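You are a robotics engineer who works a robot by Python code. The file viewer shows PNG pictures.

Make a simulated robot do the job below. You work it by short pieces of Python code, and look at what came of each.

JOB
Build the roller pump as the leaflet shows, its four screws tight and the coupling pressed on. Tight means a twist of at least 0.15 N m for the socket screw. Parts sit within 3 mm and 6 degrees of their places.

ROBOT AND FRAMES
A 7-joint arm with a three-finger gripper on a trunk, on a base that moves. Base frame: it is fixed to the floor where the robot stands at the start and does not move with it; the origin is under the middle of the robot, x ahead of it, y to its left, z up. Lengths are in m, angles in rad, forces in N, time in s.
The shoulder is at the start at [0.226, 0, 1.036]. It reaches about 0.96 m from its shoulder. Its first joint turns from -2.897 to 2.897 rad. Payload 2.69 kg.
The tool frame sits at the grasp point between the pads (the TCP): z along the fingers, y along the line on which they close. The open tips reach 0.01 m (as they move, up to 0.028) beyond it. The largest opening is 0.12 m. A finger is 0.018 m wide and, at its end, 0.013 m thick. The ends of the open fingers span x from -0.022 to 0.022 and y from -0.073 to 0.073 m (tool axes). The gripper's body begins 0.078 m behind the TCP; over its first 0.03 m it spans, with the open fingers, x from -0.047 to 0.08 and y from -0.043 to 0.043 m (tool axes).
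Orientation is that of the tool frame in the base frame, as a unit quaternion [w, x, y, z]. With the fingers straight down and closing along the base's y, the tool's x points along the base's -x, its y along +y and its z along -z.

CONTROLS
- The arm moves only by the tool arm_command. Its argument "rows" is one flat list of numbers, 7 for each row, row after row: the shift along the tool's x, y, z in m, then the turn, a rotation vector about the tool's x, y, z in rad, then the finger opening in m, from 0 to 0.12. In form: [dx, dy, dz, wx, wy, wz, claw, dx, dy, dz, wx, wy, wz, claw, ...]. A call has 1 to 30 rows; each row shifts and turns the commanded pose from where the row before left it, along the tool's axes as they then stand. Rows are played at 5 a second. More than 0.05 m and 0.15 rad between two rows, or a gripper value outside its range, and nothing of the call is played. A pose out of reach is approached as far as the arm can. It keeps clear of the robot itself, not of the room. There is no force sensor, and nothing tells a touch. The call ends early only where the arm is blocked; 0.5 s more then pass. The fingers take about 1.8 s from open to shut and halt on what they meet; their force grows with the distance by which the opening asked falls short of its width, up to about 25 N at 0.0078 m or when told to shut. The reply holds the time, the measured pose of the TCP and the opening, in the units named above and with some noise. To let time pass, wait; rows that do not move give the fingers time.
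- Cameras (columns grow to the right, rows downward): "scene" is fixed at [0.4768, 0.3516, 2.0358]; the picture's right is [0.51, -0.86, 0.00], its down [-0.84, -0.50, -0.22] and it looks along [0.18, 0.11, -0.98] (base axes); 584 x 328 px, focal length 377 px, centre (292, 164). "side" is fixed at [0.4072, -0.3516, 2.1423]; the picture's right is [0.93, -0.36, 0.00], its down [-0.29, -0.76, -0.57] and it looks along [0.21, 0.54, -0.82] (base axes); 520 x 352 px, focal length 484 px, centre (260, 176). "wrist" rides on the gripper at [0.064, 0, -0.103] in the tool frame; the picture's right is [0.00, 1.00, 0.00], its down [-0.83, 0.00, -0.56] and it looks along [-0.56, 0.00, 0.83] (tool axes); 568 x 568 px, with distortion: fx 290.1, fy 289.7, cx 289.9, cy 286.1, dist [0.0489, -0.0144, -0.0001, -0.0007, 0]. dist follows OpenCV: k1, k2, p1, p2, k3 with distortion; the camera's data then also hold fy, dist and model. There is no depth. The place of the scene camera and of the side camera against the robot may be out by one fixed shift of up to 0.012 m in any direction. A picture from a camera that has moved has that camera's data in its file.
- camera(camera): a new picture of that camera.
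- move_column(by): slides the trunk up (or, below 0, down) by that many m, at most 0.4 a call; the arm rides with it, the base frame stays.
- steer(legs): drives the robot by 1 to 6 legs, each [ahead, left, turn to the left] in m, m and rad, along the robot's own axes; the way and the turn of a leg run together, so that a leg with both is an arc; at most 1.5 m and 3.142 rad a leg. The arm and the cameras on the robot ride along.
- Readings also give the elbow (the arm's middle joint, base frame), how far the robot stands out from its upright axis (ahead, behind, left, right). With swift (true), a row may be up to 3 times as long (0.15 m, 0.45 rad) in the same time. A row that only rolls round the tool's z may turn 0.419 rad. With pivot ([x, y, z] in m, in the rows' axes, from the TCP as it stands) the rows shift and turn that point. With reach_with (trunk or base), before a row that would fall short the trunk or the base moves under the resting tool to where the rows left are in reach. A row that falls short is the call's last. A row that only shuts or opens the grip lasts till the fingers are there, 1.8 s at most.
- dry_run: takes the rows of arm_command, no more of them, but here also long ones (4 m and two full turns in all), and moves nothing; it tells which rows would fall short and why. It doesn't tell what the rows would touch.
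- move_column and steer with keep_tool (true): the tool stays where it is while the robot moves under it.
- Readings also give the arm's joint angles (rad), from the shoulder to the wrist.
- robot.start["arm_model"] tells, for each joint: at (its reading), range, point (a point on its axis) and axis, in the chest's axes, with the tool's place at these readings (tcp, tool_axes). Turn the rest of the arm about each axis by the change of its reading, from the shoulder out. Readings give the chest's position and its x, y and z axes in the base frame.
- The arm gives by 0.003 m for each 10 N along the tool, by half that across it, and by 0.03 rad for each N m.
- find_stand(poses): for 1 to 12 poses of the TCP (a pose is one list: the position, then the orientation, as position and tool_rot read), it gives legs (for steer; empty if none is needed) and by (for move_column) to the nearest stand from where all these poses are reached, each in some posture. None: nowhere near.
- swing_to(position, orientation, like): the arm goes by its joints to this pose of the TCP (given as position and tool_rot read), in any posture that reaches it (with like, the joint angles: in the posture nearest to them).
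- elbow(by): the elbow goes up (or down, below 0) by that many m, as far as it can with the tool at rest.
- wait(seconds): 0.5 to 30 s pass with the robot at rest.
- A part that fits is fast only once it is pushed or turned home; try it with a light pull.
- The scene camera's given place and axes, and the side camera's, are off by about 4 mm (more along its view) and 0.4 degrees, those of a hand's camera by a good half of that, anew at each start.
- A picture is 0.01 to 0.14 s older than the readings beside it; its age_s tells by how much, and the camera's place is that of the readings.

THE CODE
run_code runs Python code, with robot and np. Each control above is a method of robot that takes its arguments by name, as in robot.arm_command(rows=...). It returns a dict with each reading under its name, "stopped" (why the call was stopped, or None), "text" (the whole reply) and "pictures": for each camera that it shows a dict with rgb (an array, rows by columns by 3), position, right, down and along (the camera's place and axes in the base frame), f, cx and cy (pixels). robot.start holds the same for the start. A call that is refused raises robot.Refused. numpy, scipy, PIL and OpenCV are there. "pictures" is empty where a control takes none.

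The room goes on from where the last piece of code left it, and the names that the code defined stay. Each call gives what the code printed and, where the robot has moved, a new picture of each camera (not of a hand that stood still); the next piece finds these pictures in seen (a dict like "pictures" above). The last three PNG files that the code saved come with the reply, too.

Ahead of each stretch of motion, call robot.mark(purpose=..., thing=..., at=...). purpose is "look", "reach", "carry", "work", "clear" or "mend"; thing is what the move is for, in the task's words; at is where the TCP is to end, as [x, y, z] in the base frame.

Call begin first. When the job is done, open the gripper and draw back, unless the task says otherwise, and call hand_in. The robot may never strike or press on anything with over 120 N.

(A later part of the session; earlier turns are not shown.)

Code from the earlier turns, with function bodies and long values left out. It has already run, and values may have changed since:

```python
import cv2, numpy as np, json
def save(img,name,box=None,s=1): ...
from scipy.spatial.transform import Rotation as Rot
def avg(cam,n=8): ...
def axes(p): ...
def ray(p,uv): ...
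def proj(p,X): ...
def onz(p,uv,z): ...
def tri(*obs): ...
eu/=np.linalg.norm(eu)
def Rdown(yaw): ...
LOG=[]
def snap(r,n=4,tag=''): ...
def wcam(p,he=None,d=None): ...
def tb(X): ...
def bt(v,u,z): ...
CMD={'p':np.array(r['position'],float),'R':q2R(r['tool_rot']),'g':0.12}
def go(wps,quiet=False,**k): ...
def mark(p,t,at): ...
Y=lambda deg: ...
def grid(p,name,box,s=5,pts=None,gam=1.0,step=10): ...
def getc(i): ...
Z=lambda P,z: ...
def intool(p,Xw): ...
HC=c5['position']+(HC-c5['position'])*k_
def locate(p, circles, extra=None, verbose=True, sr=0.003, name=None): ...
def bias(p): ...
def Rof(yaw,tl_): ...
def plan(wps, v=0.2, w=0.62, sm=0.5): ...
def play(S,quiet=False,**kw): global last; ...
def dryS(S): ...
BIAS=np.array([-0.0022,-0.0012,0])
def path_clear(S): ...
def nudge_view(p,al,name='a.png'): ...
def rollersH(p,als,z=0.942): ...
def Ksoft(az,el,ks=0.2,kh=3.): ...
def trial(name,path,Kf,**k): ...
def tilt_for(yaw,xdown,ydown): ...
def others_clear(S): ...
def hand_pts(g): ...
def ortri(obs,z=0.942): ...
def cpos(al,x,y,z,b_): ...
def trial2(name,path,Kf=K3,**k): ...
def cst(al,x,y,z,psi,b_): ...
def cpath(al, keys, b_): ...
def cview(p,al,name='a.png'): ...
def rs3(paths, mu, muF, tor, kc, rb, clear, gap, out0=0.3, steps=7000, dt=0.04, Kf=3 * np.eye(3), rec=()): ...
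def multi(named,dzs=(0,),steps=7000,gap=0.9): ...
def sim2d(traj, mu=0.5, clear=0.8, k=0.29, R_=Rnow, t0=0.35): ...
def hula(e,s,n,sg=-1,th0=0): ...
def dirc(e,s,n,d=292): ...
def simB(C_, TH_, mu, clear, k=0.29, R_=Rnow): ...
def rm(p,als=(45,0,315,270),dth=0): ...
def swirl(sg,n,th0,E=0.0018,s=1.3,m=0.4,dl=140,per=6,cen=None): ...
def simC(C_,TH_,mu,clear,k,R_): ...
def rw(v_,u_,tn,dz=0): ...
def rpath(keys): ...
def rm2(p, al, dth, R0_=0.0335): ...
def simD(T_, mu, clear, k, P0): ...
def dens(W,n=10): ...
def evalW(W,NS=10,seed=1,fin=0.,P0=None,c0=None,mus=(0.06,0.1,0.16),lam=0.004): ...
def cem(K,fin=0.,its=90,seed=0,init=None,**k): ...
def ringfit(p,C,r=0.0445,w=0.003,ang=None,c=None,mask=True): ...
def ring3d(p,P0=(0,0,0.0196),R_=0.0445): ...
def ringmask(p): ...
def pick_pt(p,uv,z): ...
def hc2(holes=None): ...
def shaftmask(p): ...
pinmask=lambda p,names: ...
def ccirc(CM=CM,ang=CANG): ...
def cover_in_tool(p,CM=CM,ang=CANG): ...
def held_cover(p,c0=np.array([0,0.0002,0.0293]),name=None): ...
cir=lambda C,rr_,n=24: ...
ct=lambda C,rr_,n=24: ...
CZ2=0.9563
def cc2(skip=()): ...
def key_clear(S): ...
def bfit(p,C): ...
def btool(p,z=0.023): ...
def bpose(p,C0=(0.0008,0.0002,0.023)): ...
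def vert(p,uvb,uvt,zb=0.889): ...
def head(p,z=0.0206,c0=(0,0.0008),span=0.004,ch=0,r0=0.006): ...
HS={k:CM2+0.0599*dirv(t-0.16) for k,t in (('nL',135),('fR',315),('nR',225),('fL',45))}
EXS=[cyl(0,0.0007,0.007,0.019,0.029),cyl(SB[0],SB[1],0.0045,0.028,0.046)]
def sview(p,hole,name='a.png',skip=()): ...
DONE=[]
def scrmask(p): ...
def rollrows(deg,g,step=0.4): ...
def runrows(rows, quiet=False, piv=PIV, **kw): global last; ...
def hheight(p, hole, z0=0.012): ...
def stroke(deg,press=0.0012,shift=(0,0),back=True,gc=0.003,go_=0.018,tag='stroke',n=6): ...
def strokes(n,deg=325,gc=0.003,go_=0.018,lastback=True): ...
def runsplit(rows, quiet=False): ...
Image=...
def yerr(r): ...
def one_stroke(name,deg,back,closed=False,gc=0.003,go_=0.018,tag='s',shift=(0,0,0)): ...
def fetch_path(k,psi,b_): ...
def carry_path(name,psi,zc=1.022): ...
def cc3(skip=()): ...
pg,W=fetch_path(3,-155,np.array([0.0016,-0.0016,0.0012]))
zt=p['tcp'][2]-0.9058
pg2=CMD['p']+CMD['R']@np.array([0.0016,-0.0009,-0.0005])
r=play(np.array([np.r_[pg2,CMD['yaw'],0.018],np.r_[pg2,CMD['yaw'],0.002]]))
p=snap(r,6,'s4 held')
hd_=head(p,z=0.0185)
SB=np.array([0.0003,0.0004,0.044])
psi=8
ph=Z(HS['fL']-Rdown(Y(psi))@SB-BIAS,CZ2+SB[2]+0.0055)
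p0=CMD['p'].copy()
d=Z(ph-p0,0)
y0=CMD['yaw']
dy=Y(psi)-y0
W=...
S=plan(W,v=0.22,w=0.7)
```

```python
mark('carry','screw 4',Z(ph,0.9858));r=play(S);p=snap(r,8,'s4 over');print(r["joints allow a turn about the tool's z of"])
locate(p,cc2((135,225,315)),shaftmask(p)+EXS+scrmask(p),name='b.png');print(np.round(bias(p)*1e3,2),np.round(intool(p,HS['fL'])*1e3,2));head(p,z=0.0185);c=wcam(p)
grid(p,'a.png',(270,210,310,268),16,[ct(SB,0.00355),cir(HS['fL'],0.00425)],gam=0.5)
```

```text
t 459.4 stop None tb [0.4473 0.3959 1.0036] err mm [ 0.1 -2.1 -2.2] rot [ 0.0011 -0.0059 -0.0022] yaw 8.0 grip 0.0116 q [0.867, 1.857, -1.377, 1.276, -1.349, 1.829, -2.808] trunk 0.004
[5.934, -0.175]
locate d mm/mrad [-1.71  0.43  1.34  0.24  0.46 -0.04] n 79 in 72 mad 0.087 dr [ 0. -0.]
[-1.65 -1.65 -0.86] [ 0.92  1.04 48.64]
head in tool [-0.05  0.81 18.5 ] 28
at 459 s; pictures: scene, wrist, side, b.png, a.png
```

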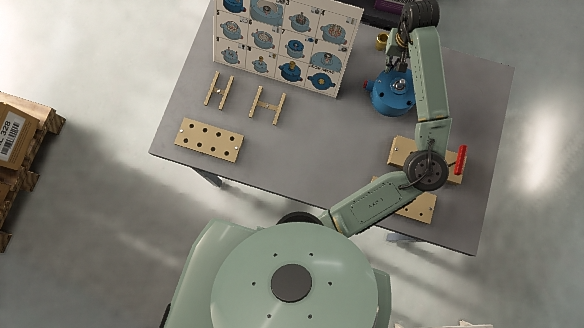

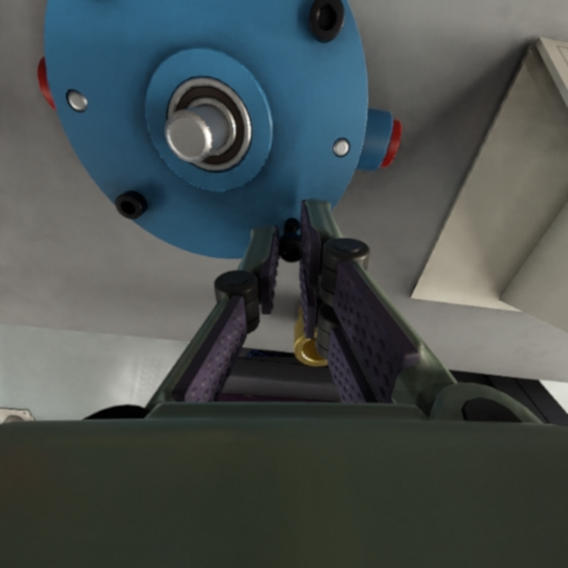

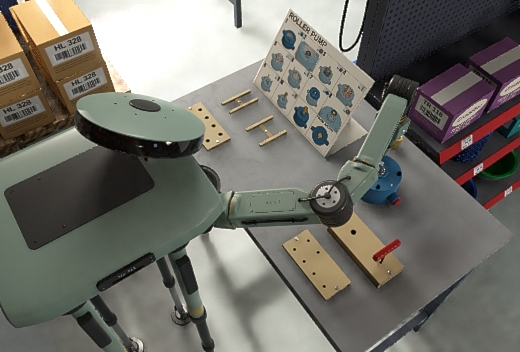

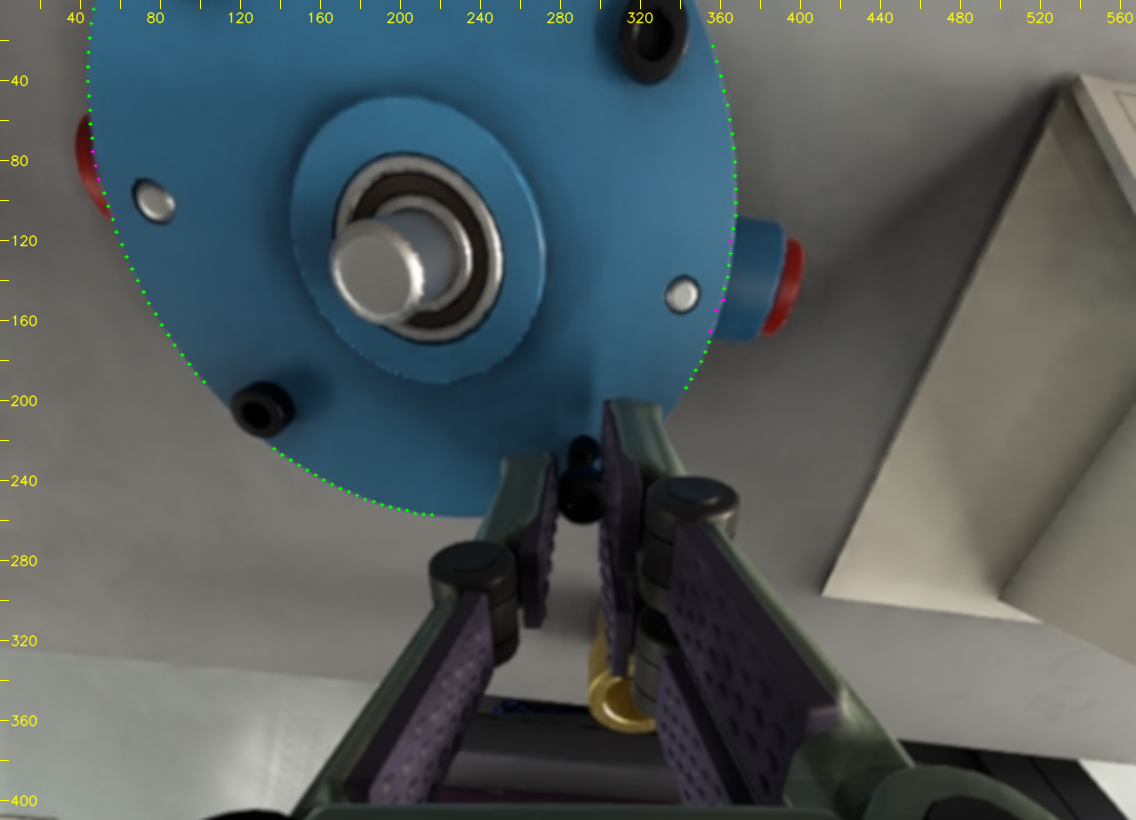

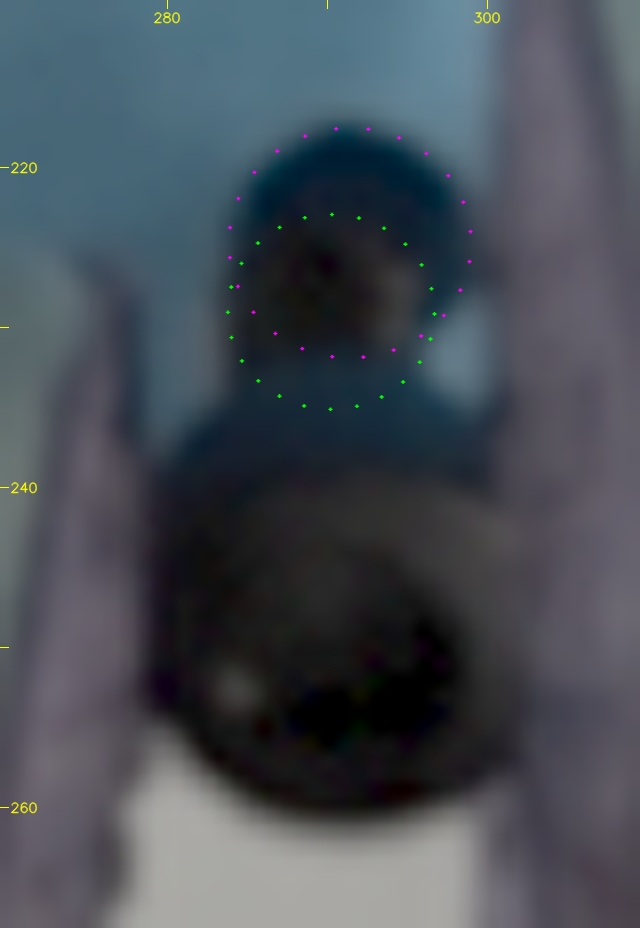

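```python
e=CMD['R']@np.array([0.0007,0.0008,0]);p0=CMD['p']+Z(e,0)
r=go([(p0-[0,0,0.001],None,None,0.02),(Z(p0,0.986),None,None,0.025)],sm=0.3);p=snap(r,6,'s4 in');it_=sview(p,HS['fL'],'a.png',skip=(45,135,225,315));head(p,z=0.0185)
rows=rollrows(-330,0.002,0.415);print(robot.dry_run(rows=[x for row in rows for x in row])['text'])
```

```text
t 460.9 stop None tb [0.4452 0.3969 0.9867] err mm [-1.2 -2.1  0.7] rot [ 0.0034 -0.0075 -0.0042] yaw 8.0 grip 0.0111 q [0.881, 1.833, -1.388, 1.311, -1.361, 1.803, -2.793] trunk 0.004
bias [-1.92 -2.01  1.96] hole in tool [-0.18  0.43 31.66] rot err mrad [ 3.6 -7.1 -4.2]
head in tool [-0.35  0.58 18.5 ] 28
every row is in reach
at 461 s; pictures: scene, wrist, side, a.png
```

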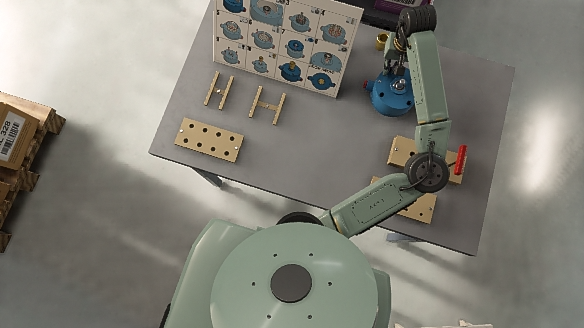

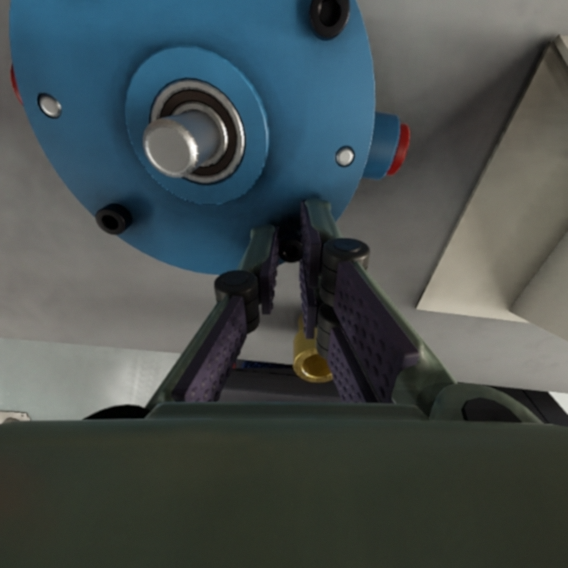

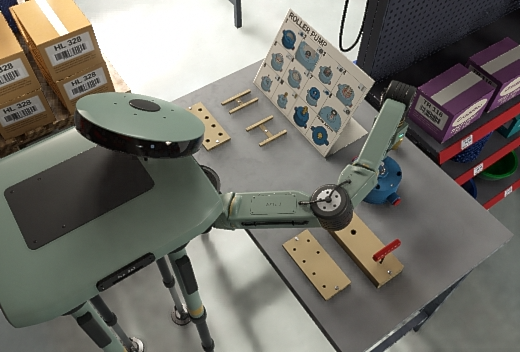

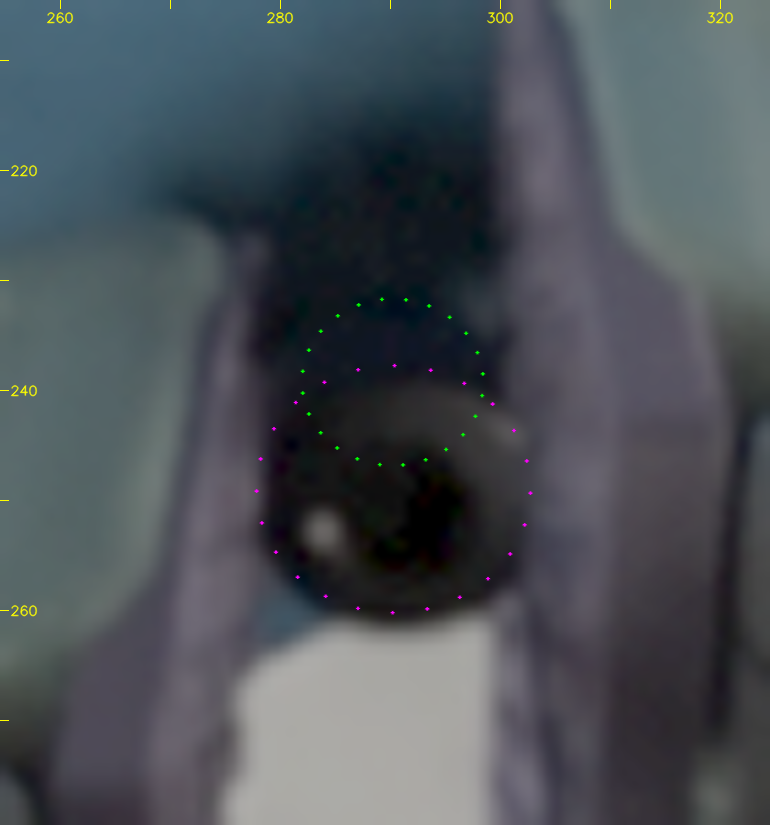

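```python
mark('work','screw 4',CMD['p']);ALL=(45,135,225,315)
pe,p=one_stroke('fL',335,335,closed=True,gc=0.002,tag='s4 a');it_=sview(p,HS['fL'],'a.png',skip=ALL);h=hheight(p,HS['fL'],0.012)*1e3
```

```text
end yaw err -0.0054 grip 0.0111 q7 2.985 z 0.9862
back yaw err 0.0017 q7 -2.794
bias [-1.21 -1.58  0.53] hole in tool [ 0.32  0.29 30.23] rot err mrad [-0.2  2.2  1.7]
head top over cover 12.22 dy 0.42 31
at 468 s; pictures: scene, wrist, side, a.png
```

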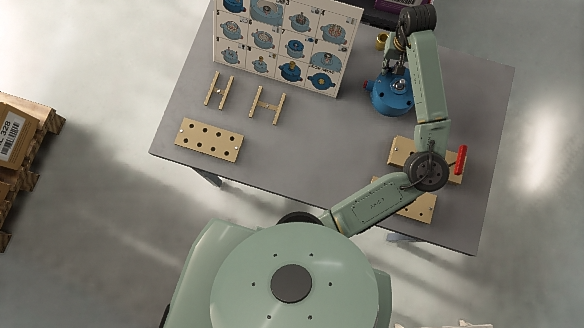

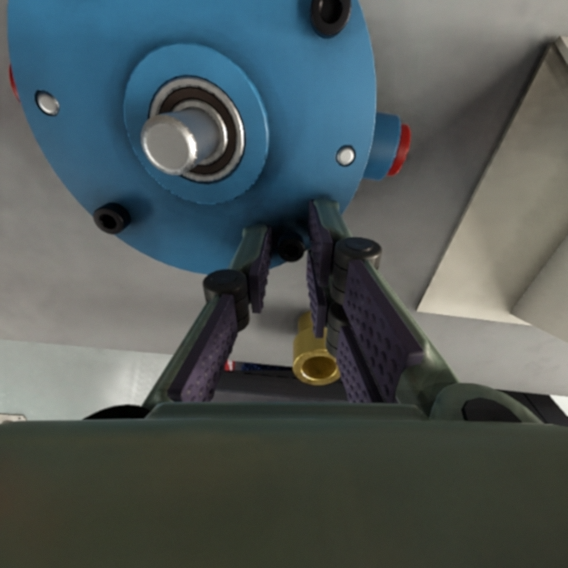

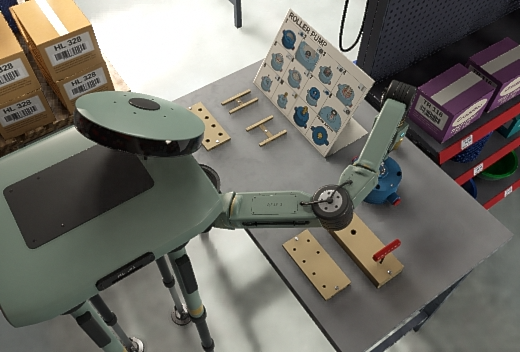

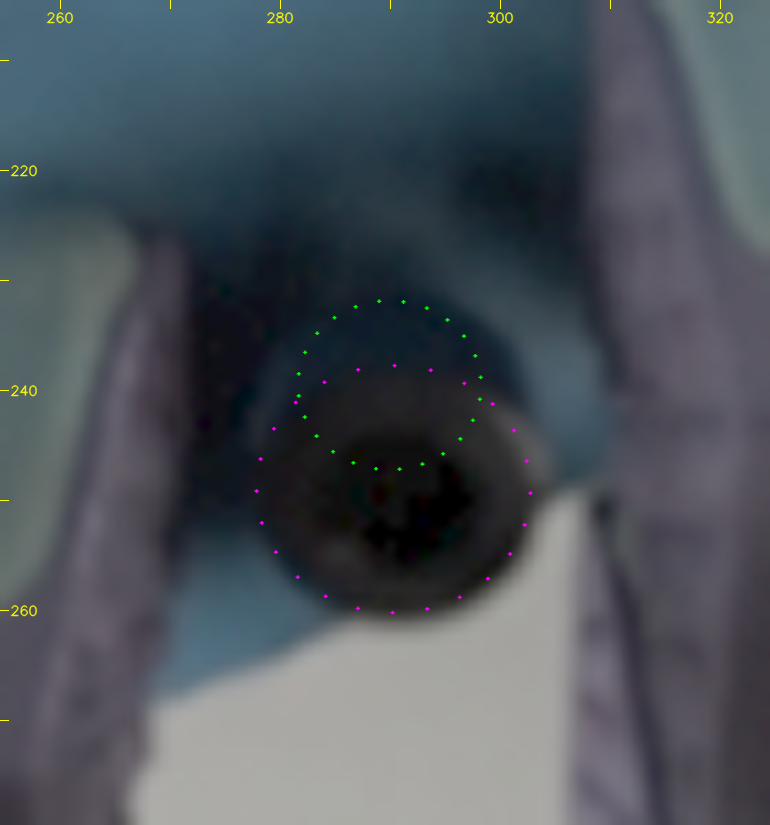

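```python
for k in range(4):
    pe,p=one_stroke('fL',330,330,tag=f's4 {k}');it_=sview(p,HS['fL'],'a.png',skip=ALL);h=hheight(p,HS['fL'],(h-1.1)/1e3)*1e3
def scrpics(p,names,name,hh=0.007,gam=0.5,half=24,s=12):
    global c
    c=wcam(p);ims=[];pad=np.pad(p['rgb'],((60,60),(60,60),(0,0)))
    for n in names:
        uv=proj(c,HS[n]+[0,0,0.004]);x0,y0=int(uv[0])-half,int(uv[1])-half
        im=cv2.resize((255*(pad[y0+60:y0+60+2*half,x0+60:x0+60+2*half]/255.)**gam).astype(np.uint8),None,fx=s,fy=s,interpolation=cv2.INTER_CUBIC)
        for z_,col in ((0,(255,0,255)),(hh,(0,255,0))):
            for u in cir(HS[n]+[0,0,z_],0.006,24): cv2.circle(im,(int((u[0]-x0+.5)*s),int((u[1]-y0+.5)*s)),2,col,-1)
        cv2.putText(im,n,(5,20),0,0.7,(255,255,0),2);ims.append(im)
    Image.fromarray(np.hstack(ims)).save(name)
scrpics(p,['fL','fR','nL'],'b.png',s=9)
```

```text
end yaw err -0.0031 grip 0.0116 q7 2.909 z 0.9851
back yaw err -0.0022 q7 -2.791
bias [-1.63 -1.01  0.43] hole in tool [ 0.09 -0.36 30.13] rot err mrad [-1.8  3.2 -2.2]
head top over cover 11.06 dy 0.39 30
end yaw err -0.0031 grip 0.0114 q7 2.902 z 0.9858
back yaw err -0.0002 q7 -2.793
bias [-1.74 -1.37  0.33] hole in tool [-0.12 -0.1  30.03] rot err mrad [-0.4  2.8 -0.3]
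head top over cover 9.75 dy 0.45 29
end yaw err -0.0031 grip 0.0114 q7 2.894 z 0.9858
back yaw err -0.0002 q7 -2.793
bias [-2.2  -1.31  0.44] hole in tool [-0.53 -0.28 30.13] rot err mrad [-1.8  2.4 -0.3]
head top over cover 8.43 dy 0.56 26
end yaw err -0.0031 grip 0.0112 q7 2.913 z 0.9858
back yaw err -0.0002 q7 -2.793
bias [-1.7  -1.32  0.46] hole in tool [ 0.01 -0.12 30.16] rot err mrad [ 0.4  0.6 -0.3]
head top over cover 8.65 dy 0.25 26
at 500 s; pictures: scene, wrist, side, a.png, b.png
```

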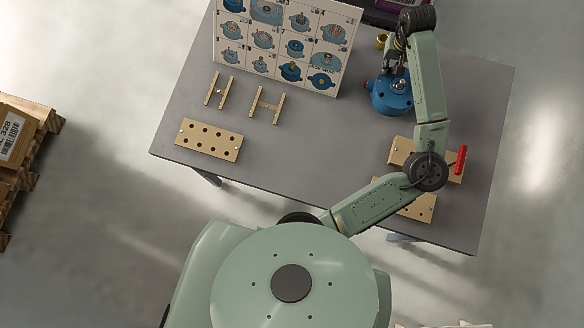

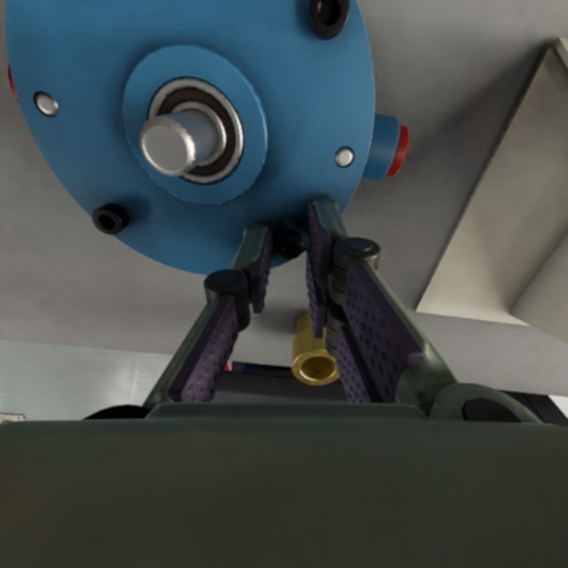

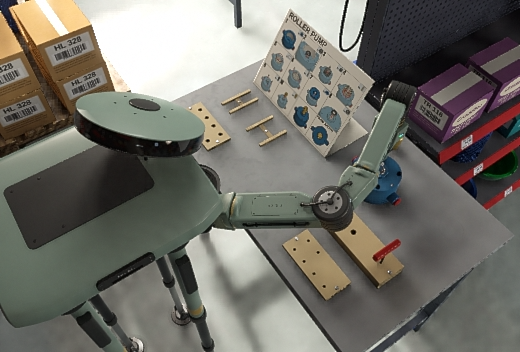

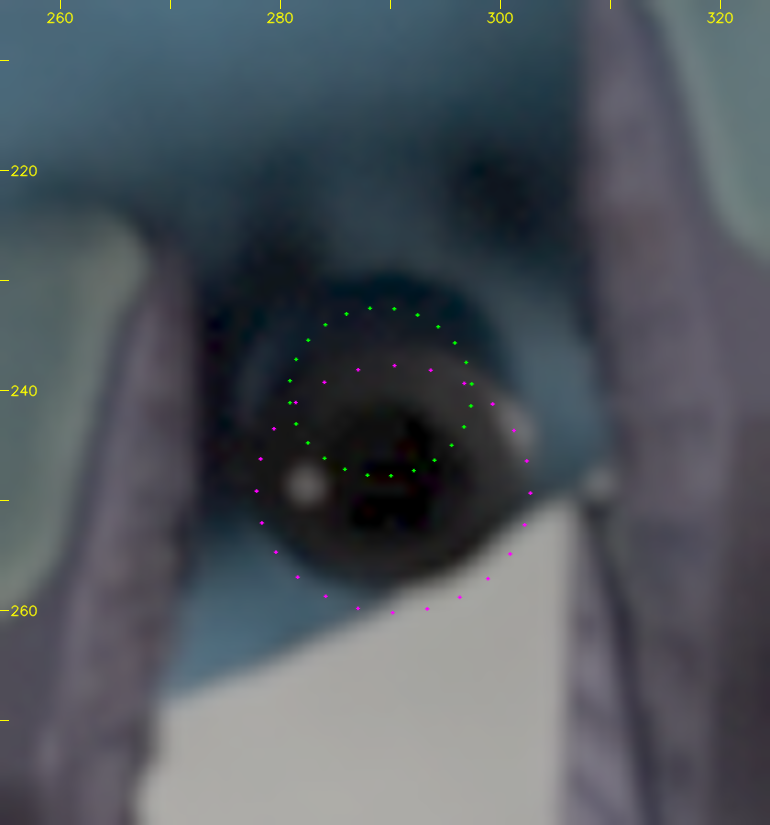

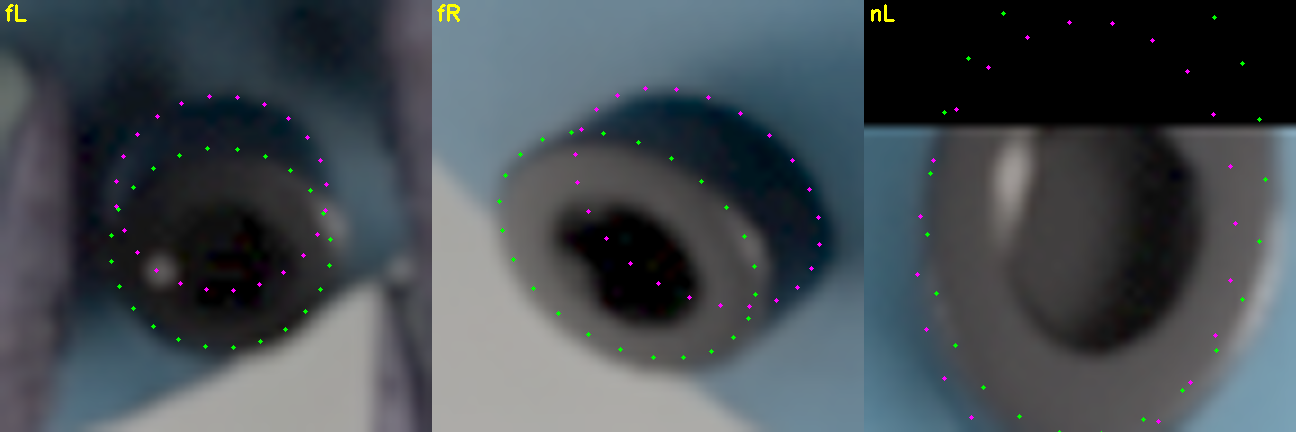

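```python
DONE.append('fL')
KP=bt(0.225,0.137,0.99)
cands=[]
for i,q in enumerate(LOG):
    c=wcam(q);X=(KP-c['position'])@axes(c)
    if X[2]>0.02:
        uv=proj(c,KP);ub=proj(c,Z(KP,0.914))
        if (0<uv[0]<568 and 0<uv[1]<400) or (0<ub[0]<568 and 0<ub[1]<400): cands.append(i);print(i,q['tag'],np.round(uv),np.round(ub),round(X[2],3))
for n in ('W11','W12'):
    q=globals().get(n);print(n,type(q), None if q is None else (q.get('tcp'),q.get('tag')))
sc=avg('scene',12);sd=avg('side',12)
save(sc['rgb'],'a.png',(420,120,490,200),10);save(sd['rgb'],'b.png',(350,220,420,295),10)
```

```text
0 stand [-65. 234.] [  8. 205.] 0.255
1 b1a [134. 417.] [165. 354.] 0.267
11 rotor hover [290. 348.] [290. 296.] 0.248
12 rotor pre [288. 423.] [288. 340.] 0.189
13 rotor held [287. 423.] [288. 340.] 0.189
14 rotor over [107. 429.] [141. 368.] 0.293
18 rotor free [109. 433.] [143. 370.] 0.291
23 r4 hover [-71. 436.] [ 12. 357.] 0.222
35 roller hover [-92. 407.] [  3. 329.] 0.2
47 roller hover [445. 475.] [413. 396.] 0.254
95 pin1 over [568. 267.] [826. 180.] 0.112
96 pin1 in [ 71. 295.] [846. 192.] 0.099
97 pin1 push [ 31. 296.] [847. 192.] 0.099
108 cover over [108. 433.] [142. 371.] 0.291
109 cover on shaft [ 98. 448.] [135. 380.] 0.278
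113 cover free [103. 440.] [139. 375.] 0.285
114 b2 hover [730. 306.] [544. 215.] 0.088
117 b2 over [105. 443.] [140. 377.] 0.284
118 b2 on shaft [ 89. 459.] [130. 387.] 0.269
164 s3 4 back [ 61. 467.] [118. 377.] 0.207
W11 <class 'dict'> (array([0.8983, 0.168 , 1.0617]), 'rotor hover')
W12 <class 'dict'> (array([0.8989, 0.1667, 0.9918]), 'rotor pre')
at 500 s; pictures: a.png, b.png
```

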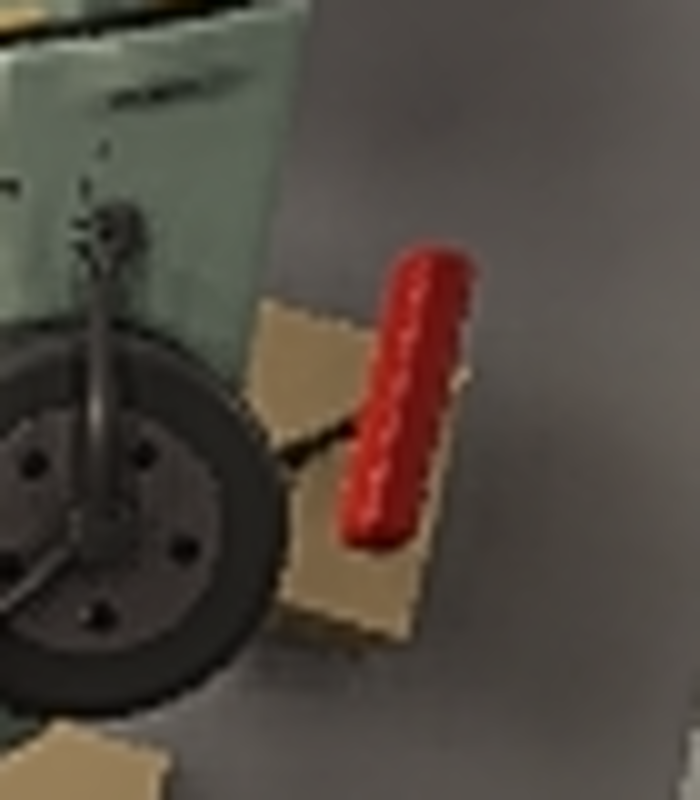

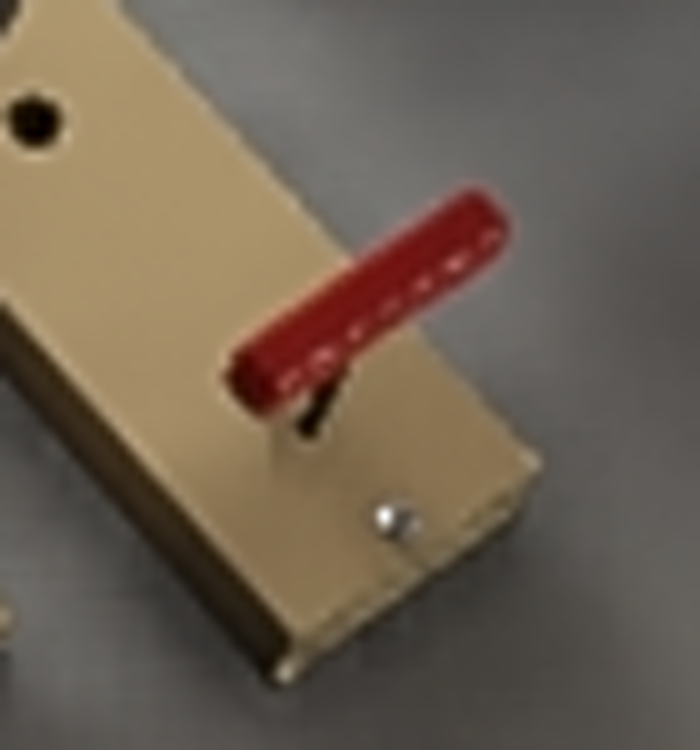

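```python
grid(LOG[11],'a.png',(200,260,380,420),6,gam=0.7)
grid(LOG[114],'b.png',(450,150,568,300),7,gam=0.7)
grid(LOG[12],'c.png',(230,300,350,425),8,gam=0.7)
```

```text
at 500 s; pictures: a.png, b.png, c.png
```

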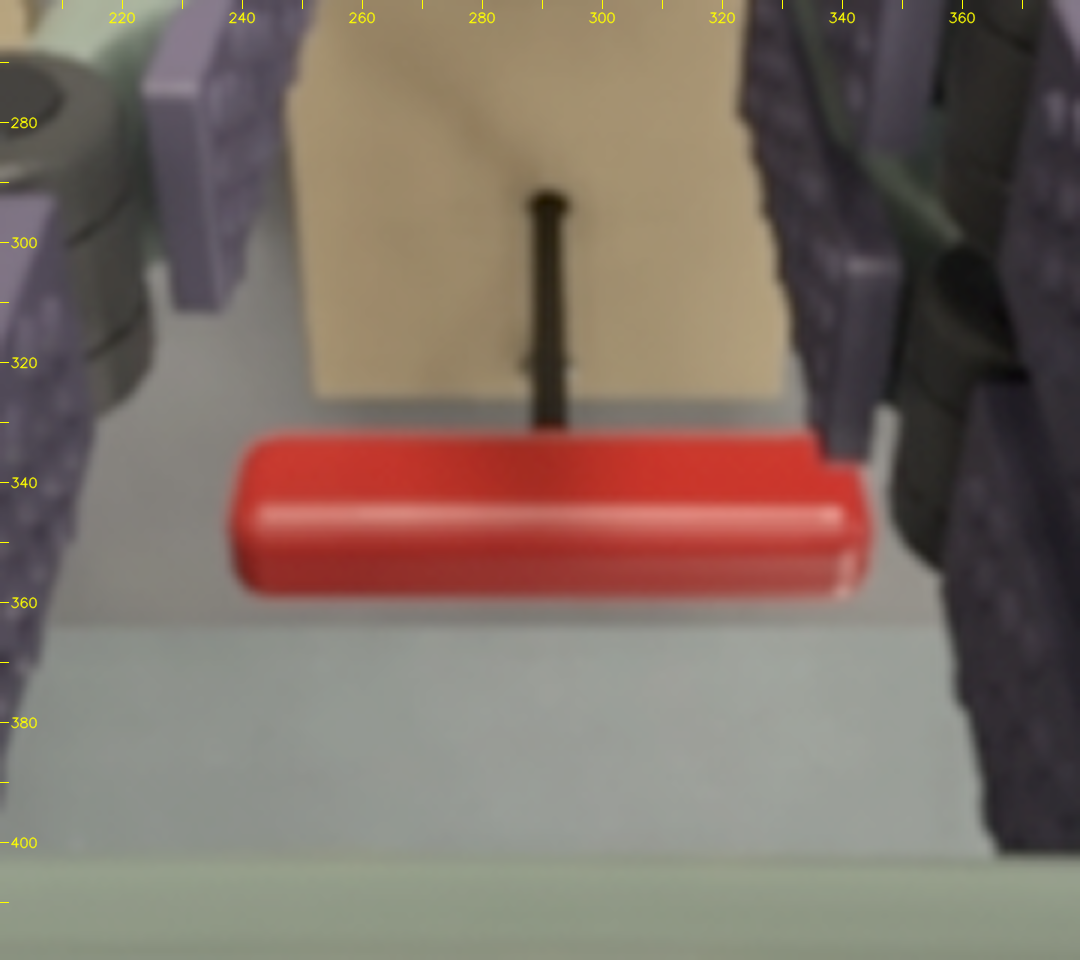

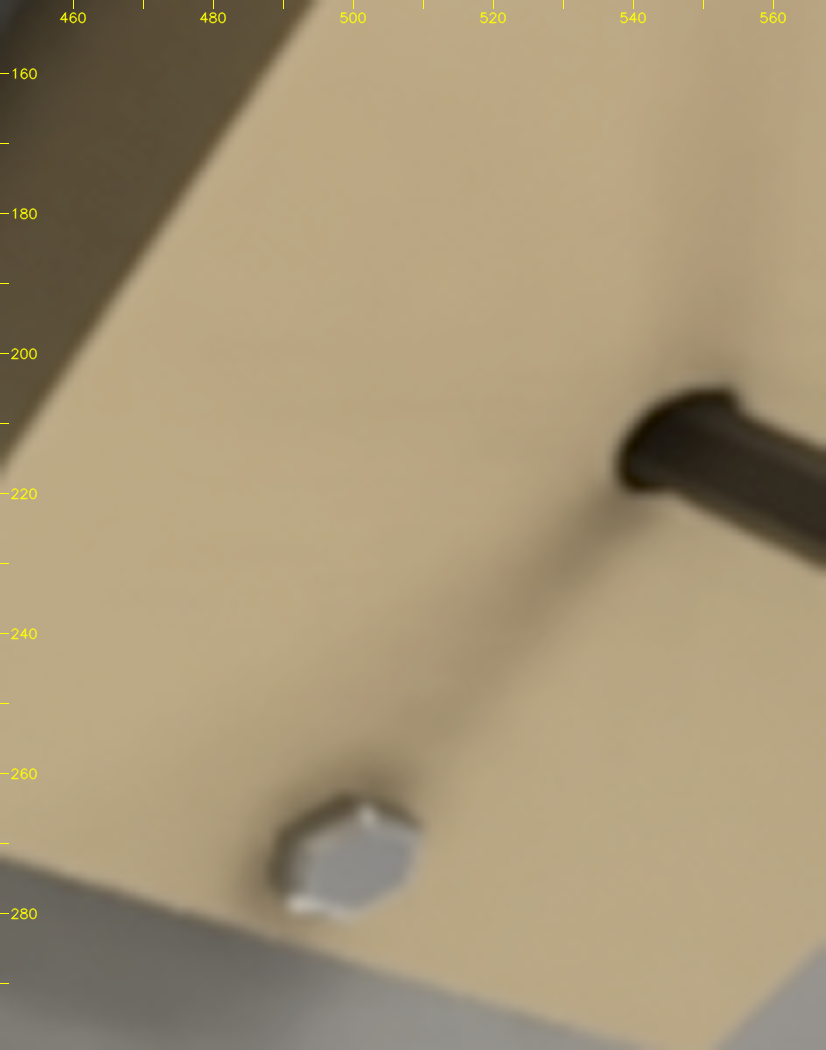

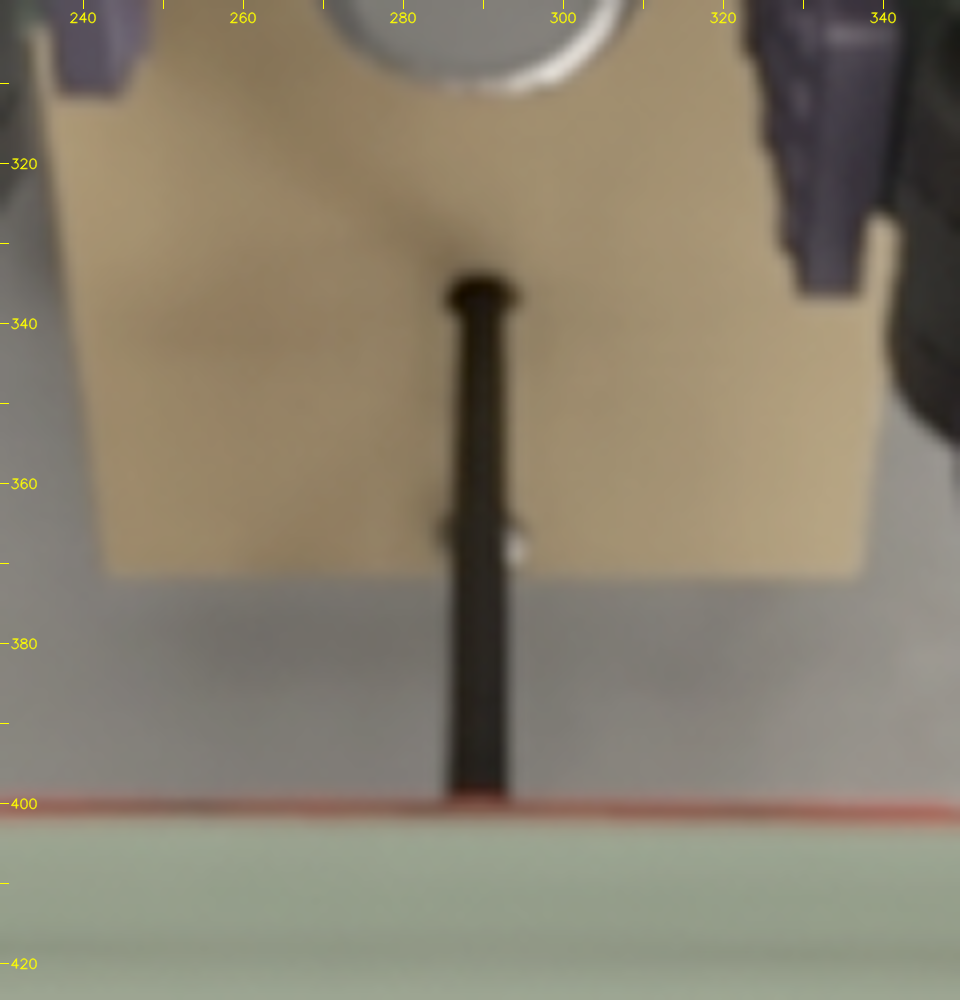

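```python
obs=[(getc(11),(291,294)),(getc(12),(289.8,336.5)),(getc(114),(546.5,212.5)),(getc(164),(117.5,374.5))]
X,e=tri(*obs);print('hole',tb(X),np.round(np.array(e)*1e3,2));KH=X
for cc,uv in obs: print(tb(onz(cc,uv,0.914)))
c=getc(11)
def onu(c,uv,u):
    o,v=ray(c,np.array(uv,float));t=(u-tb(o)[1])/(v@eu);return tb(o+t*v)
u0=tb(KH)[1]
for nm,uv,du in (('near-low edge',(290,331.8),0.008),('near-top edge',(290,345.5),0.008),('far-top edge',(290,359.3),-0.008),('left',(237.7,347),0.007),('right',(345.2,347),0.007),('shaftL',(288.2,330),0),('shaftR',(294.1,330),0)):
    print(nm,onu(c,uv,u0+du))
c=getc(12)
for nm,uv,du in (('near-low edge',(290,399.3),0.008),('shaftL',(285.6,396),0),('shaftR',(293.1,396),0),('shaftL',(287.2,342),0),('shaftR',(292.7,342),0),('holeL',(285.3,336.5),0),('holeR',(294.6,336.5),0)):
    print(nm,onu(c,uv,u0+du))
print(tb(c['position']),tb(getc(11)['position']))
for nm,pts in (('SC',[(420+436/10-.5,120+248/10-.5),(420+378/10-.5,120+546/10-.5)]),('SD',[(350+492/10-.5,220+203/10-.5),(350+262/10-.5,220+372/10-.5)])):
    for uv in pts: print(nm,tb(onz(getc(nm),uv,0.995)))
```

```text
hole [0.2257 0.1389 0.913 ] [0.53 0.74 0.63 1.04]
[0.2262 0.1394 0.914 ]
[0.2262 0.1408 0.914 ]
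[0.2249 0.1384 0.914 ]
[0.2254 0.1404 0.914 ]
near-low edge [0.2252 0.1469 0.9813]
near-top edge [0.2252 0.1469 0.9975]
far-top edge [0.2253 0.1309 0.9976]
left [0.183  0.1459 0.9984]
right [0.27   0.1459 0.9978]
shaftL [0.2236 0.1389 0.9702]
shaftR [0.229  0.1389 0.9701]
near-low edge [0.2265 0.1469 0.9795]
shaftL [0.2235 0.1389 0.9713]
shaftR [0.2287 0.1389 0.9713]
shaftL [0.224  0.1389 0.9188]
shaftR [0.2287 0.1389 0.9188]
holeL [0.2222 0.1389 0.9121]
holeR [0.2303 0.1389 0.912 ]
[0.2258 0.3154 1.0982] [0.2244 0.3173 1.1675]
SC [0.2698 0.1421 0.995 ]
SC [0.1808 0.139  0.995 ]
SD [0.2713 0.1406 0.995 ]
SD [0.1876 0.138  0.995 ]
at 500 s; pictures: none, as the robot has not moved
```

```python
AL=np.radians(25)
def tiltv(yaw,al): return (-al*(Rdown(yaw)@np.array([0,1.,0])))[:2]
def Rk(yaw,al=AL): return Rof(yaw,tiltv(yaw,al))
def planK(wps,Pt,**k):
    # wps: (place of the tool point Pt, yaw, grip, speed, lean); the lean turns with the hand
    old=dict(CMD);al0=float(np.linalg.norm(CMD['tilt']))
    CMD['p']=old['p']+old['R']@Pt;CMD['tilt']=np.array([al0,0.])
    try: S=plan([(w[0],w[1],w[2],w[3] if len(w)>3 else None,None if len(w)<5 or w[4] is None else (w[4],0.)) for w in wps],**k)
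    finally: CMD.update(old)
    for s in S:
        al=s[5];s[5:7]=tiltv(s[3],al);s[:3]=s[:3]-Rof(s[3],s[5:7])@Pt
    return S
print(Rk(Y(0)).T@np.array([0,0,-1.]))
GP=np.array([0,0.0003,0.008]);KC=bt(0.2262,0.139,0.989)
def rows_to(poses):
    p=CMD['p'].copy();R=CMD['R'].copy();rows=[]
    for p2,R2 in poses:
        rows+=[*map(float,R.T@(p2-p)),*map(float,Rot.from_matrix(R.T@R2).as_rotvec()),0.03];p,R=p2,R2
    return rows
def kp_(P,psi,dz=0): R=Rk(Y(psi));return (np.array(P)+[0,0,dz]-R@GP,R)
print(robot.dry_run(rows=rows_to([(CMD['p']+[0,0,0.07],CMD['R']),kp_(KC,0,0.06),kp_(KC,0),kp_(KC,0,0.10)]))['text'])
for n in ('nL','fR','nR','fL'):
    H_=Z(HS[n],1.06);print(n,robot.dry_run(rows=rows_to([(CMD['p']+[0,0,0.07],CMD['R'])]+[kp_(H_,ps) for ps in (0,10,20,-20,-50,-80)]))['text'])
print([(j['range']) for j in robot.start['arm_model']['joints']] if 'joints' in robot.start['arm_model'] else robot.start['arm_model'])
```

```text
[ 0.4226 -0.      0.9063]
would fall short: row 2, 3, 4 (row 2: joint 6, 7 at its end (1 is at the shoulder); short by 0.022 m and 0.035 rad; another posture of the arm reaches the last pose; with reach_with the robot looks for a place from which the rows are in reach)
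nL every row is in reach
fR would fall short: row 4 (row 4: joint 7 at its end (1 is at the shoulder); short by 0.001 m and 0.087 rad; another posture of the arm reaches the last pose; with reach_with the robot looks for a place from which the rows are in reach)
nR every row is in reach
fL every row is in reach
{'at': [1.39015, 1.97135, -0.87057, 1.9998, -0.86394, 1.95791, -2.23978], 'range': [[-2.86234, 2.86234], [-1.15192, 2.16421], [-2.56563, 2.56563], [0.03491, 2.56563], [-2.86234, 2.86234], [-2.00713, 2.00713], [-3.00197, 3.00197]], 'point': [[0.1, 0.0, 0.1], [0.1, 0.0, 0.0], [0.1179, -0.0978, 0.0421], [0.1845, -0.3125, 0.1613], [0.2663, -0.2523, 0.226], [0.4069, -0.0745, 0.3184], [0.4069, -0.0745, 0.2484]], 'axis': [[0.0, 0.0, -1.0], [-0.9837, -0.1796, 0.0], [0.1654, -0.9059, 0.3899], [-0.6874, 0.1776, 0.7042], [0.5743, 0.7264, 0.3774], [-0.7845, 0.6202, 0.0001], [-0.0001, -0.0001, -1.0]], 'slides': [False, False, False, False, False, False, False], 'tcp': [0.4069, -0.0745, 0.083], 'tool_axes': [[-1.0, 0.0, 0.0001], [0.0, 1.0, -0.0001], [-0.0001, -0.0001, -1.0]]}
at 500 s; pictures: scene, wrist, side
```

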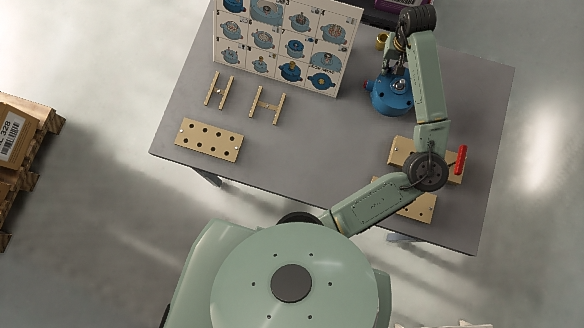

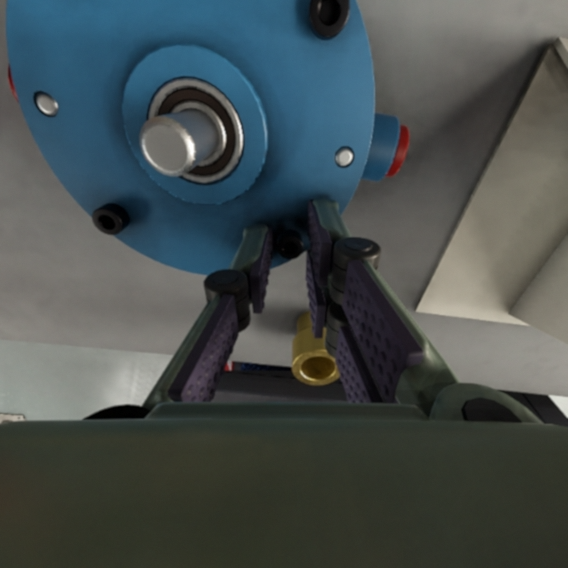

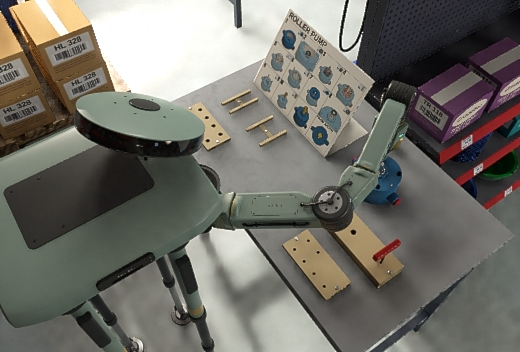

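```python
def kp_(P,psi,dz=0,al=AL): R=Rk(Y(psi),al);return (np.array(P)+[0,0,dz]-R@GP,R)
for psi,al in ((0,25),(-5,25),(-10,25),(-20,25),(0,20),(0,15),(0,0),(-180,25),(-90,0)):
    al=np.radians(al);pre=[(CMD['p']+[0,0,0.07],CMD['R'])]
    if psi<-100: pre+=[kp_(KC+0.1*eu,-90,0.06,0)]
    t=robot.dry_run(rows=rows_to(pre+[kp_(KC,psi,0.04,al),kp_(KC,psi,0,al),kp_(KC,psi,0.04,al),kp_(KC+0.05*eu,psi,0.07,al)]))['text'];print(psi,round(np.degrees(al)),t[:150])
```

```text
0 25 would fall short: row 2, 3, 4 (row 2: joint 7 at its end (1 is at the shoulder); short by 0.023 m and 0.035 rad; another posture of the arm reaches th
-5 25 every row is in reach
-10 25 every row is in reach
-20 25 every row is in reach
0 20 would fall short: row 2, 3, 4 (row 2: joint 7 at its end (1 is at the shoulder); short by 0.022 m and 0.017 rad; another posture of the arm reaches th
0 15 would fall short: row 2, 3, 4 (row 2: joint 6, 7 at its end (1 is at the shoulder); short by 0.023 m and 0.017 rad; another posture of the arm reaches
0 0 would fall short: row 2, 3, 4 (row 2: joint 6, 7 at its end (1 is at the shoulder); short by 0.038 m and 0.0 rad; another posture of the arm reaches t
-180 25 would fall short: row 3, 4, 5, 6 (row 3: the arm would meet the robot's body; short by 0.055 m and 0.873 rad; another posture of the arm reaches the l
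-90 0 every row is in reach
at 500 s; pictures: scene, wrist, side
```

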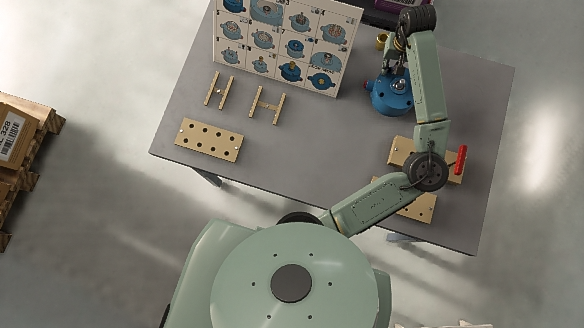

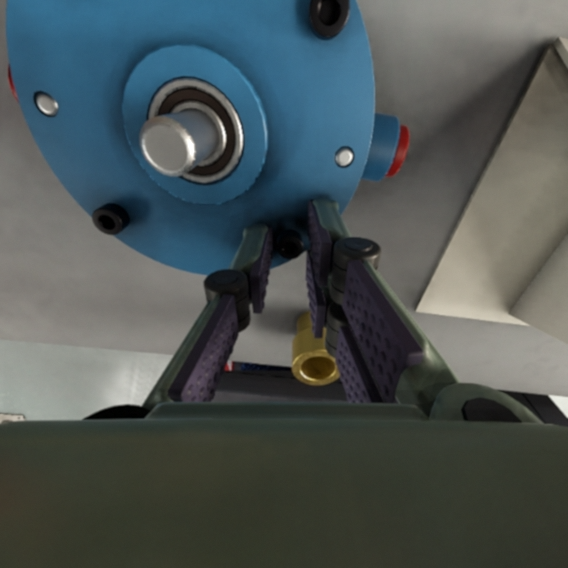

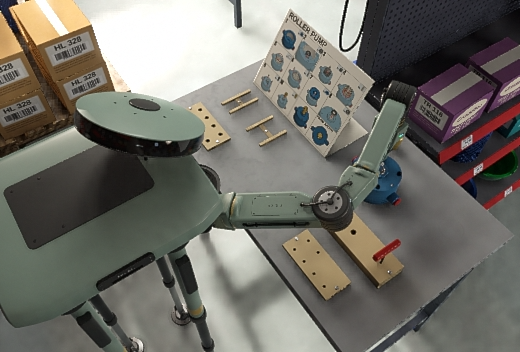

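```python
p0=CMD['p']+CMD['R']@GP;kc=KC+np.array([0.0012,-0.0005,0.001]);d=Z(kc-p0,0)
W=[(p0+[0,0,0.02],None,0.022,0.1,0),(Z(p0+0.03*d,1.045),Y(4),None,0.18,np.radians(3)),(Z(p0+0.5*d,1.052),Y(-4),0.036,None,np.radians(16)),(Z(kc,1.047),Y(-7),None,None,AL),(kc,None,None,0.08,AL)]
S=planK(W,GP,v=0.22,w=0.7);print(len(S),path_clear(S));print(np.round([key_clear([s]) for s in S],3));dryS(S)
print(np.round([tb(s[:3]) for s in S],3))
```

```text
16 0.02167528305333574
[0.242 0.245 0.247 0.234 0.207 0.177 0.133 0.091 0.052 0.027 0.021 0.019 0.017 0.016 0.015 0.015]
16 every row is in reach
[[0.447 0.399 0.99 ]
 [0.446 0.397 1.005]
 [0.44  0.391 1.03 ]
 [0.425 0.373 1.048]
 [0.4   0.344 1.056]
 [0.371 0.311 1.057]
 [0.343 0.277 1.059]
 [0.314 0.244 1.058]
 [0.285 0.211 1.057]
 [0.257 0.177 1.056]
 [0.236 0.152 1.051]
 [0.225 0.14  1.04 ]
 [0.224 0.138 1.025]
 [0.224 0.138 1.01 ]
 [0.224 0.138 1.001]
 [0.224 0.138 0.997]]
at 500 s; pictures: scene, wrist, side
```

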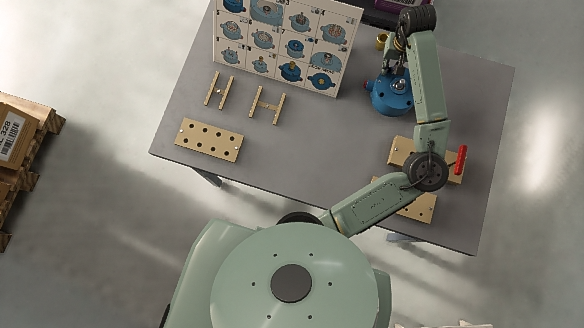

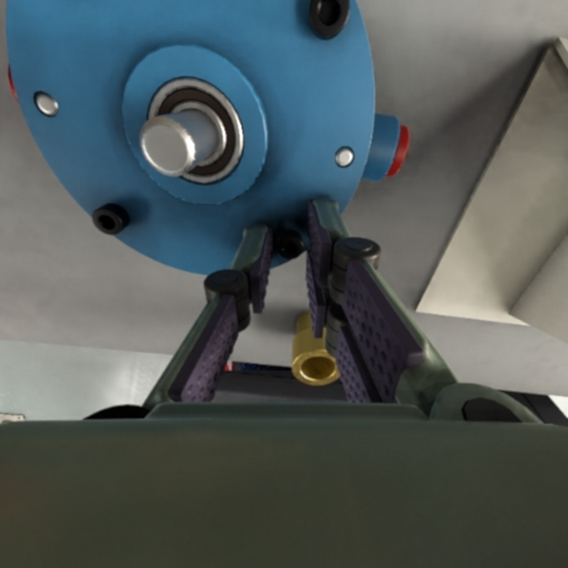

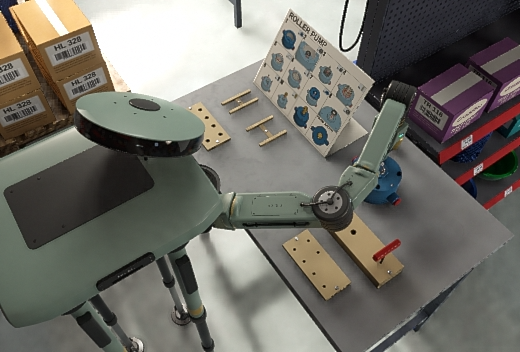

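```python
mark('reach','hex key',S[-1][:3]);r=play(S);p=snap(r,8,'key pre');c=wcam(p)
def handle_pts(C,psi,hl=0.044,hw=0.009):
    Rr=Rdown(Y(psi));return np.array([C+Rr@np.array([x,y,z]) for x in (-hl,hl) for y in (-hw,hw) for z in (-hw,hw)])
grid(p,'a.png',(190,90,390,410),4,[proj(c,handle_pts(KC,0)),cir(bt(0.2262,0.139,0.9135),0.004)],gam=0.7)
```

```text
t 503.2 stop None tb [0.225  0.1378 0.9958] err mm [ 1.2 -0.3 -1.5] rot [0.0006 0.0066 0.0002] yaw -7.0 grip 0.035 q [1.834, 1.524, -1.054, 1.911, -1.527, 1.651, -2.941] trunk 0.004
at 503 s; pictures: scene, wrist, side, a.png
```

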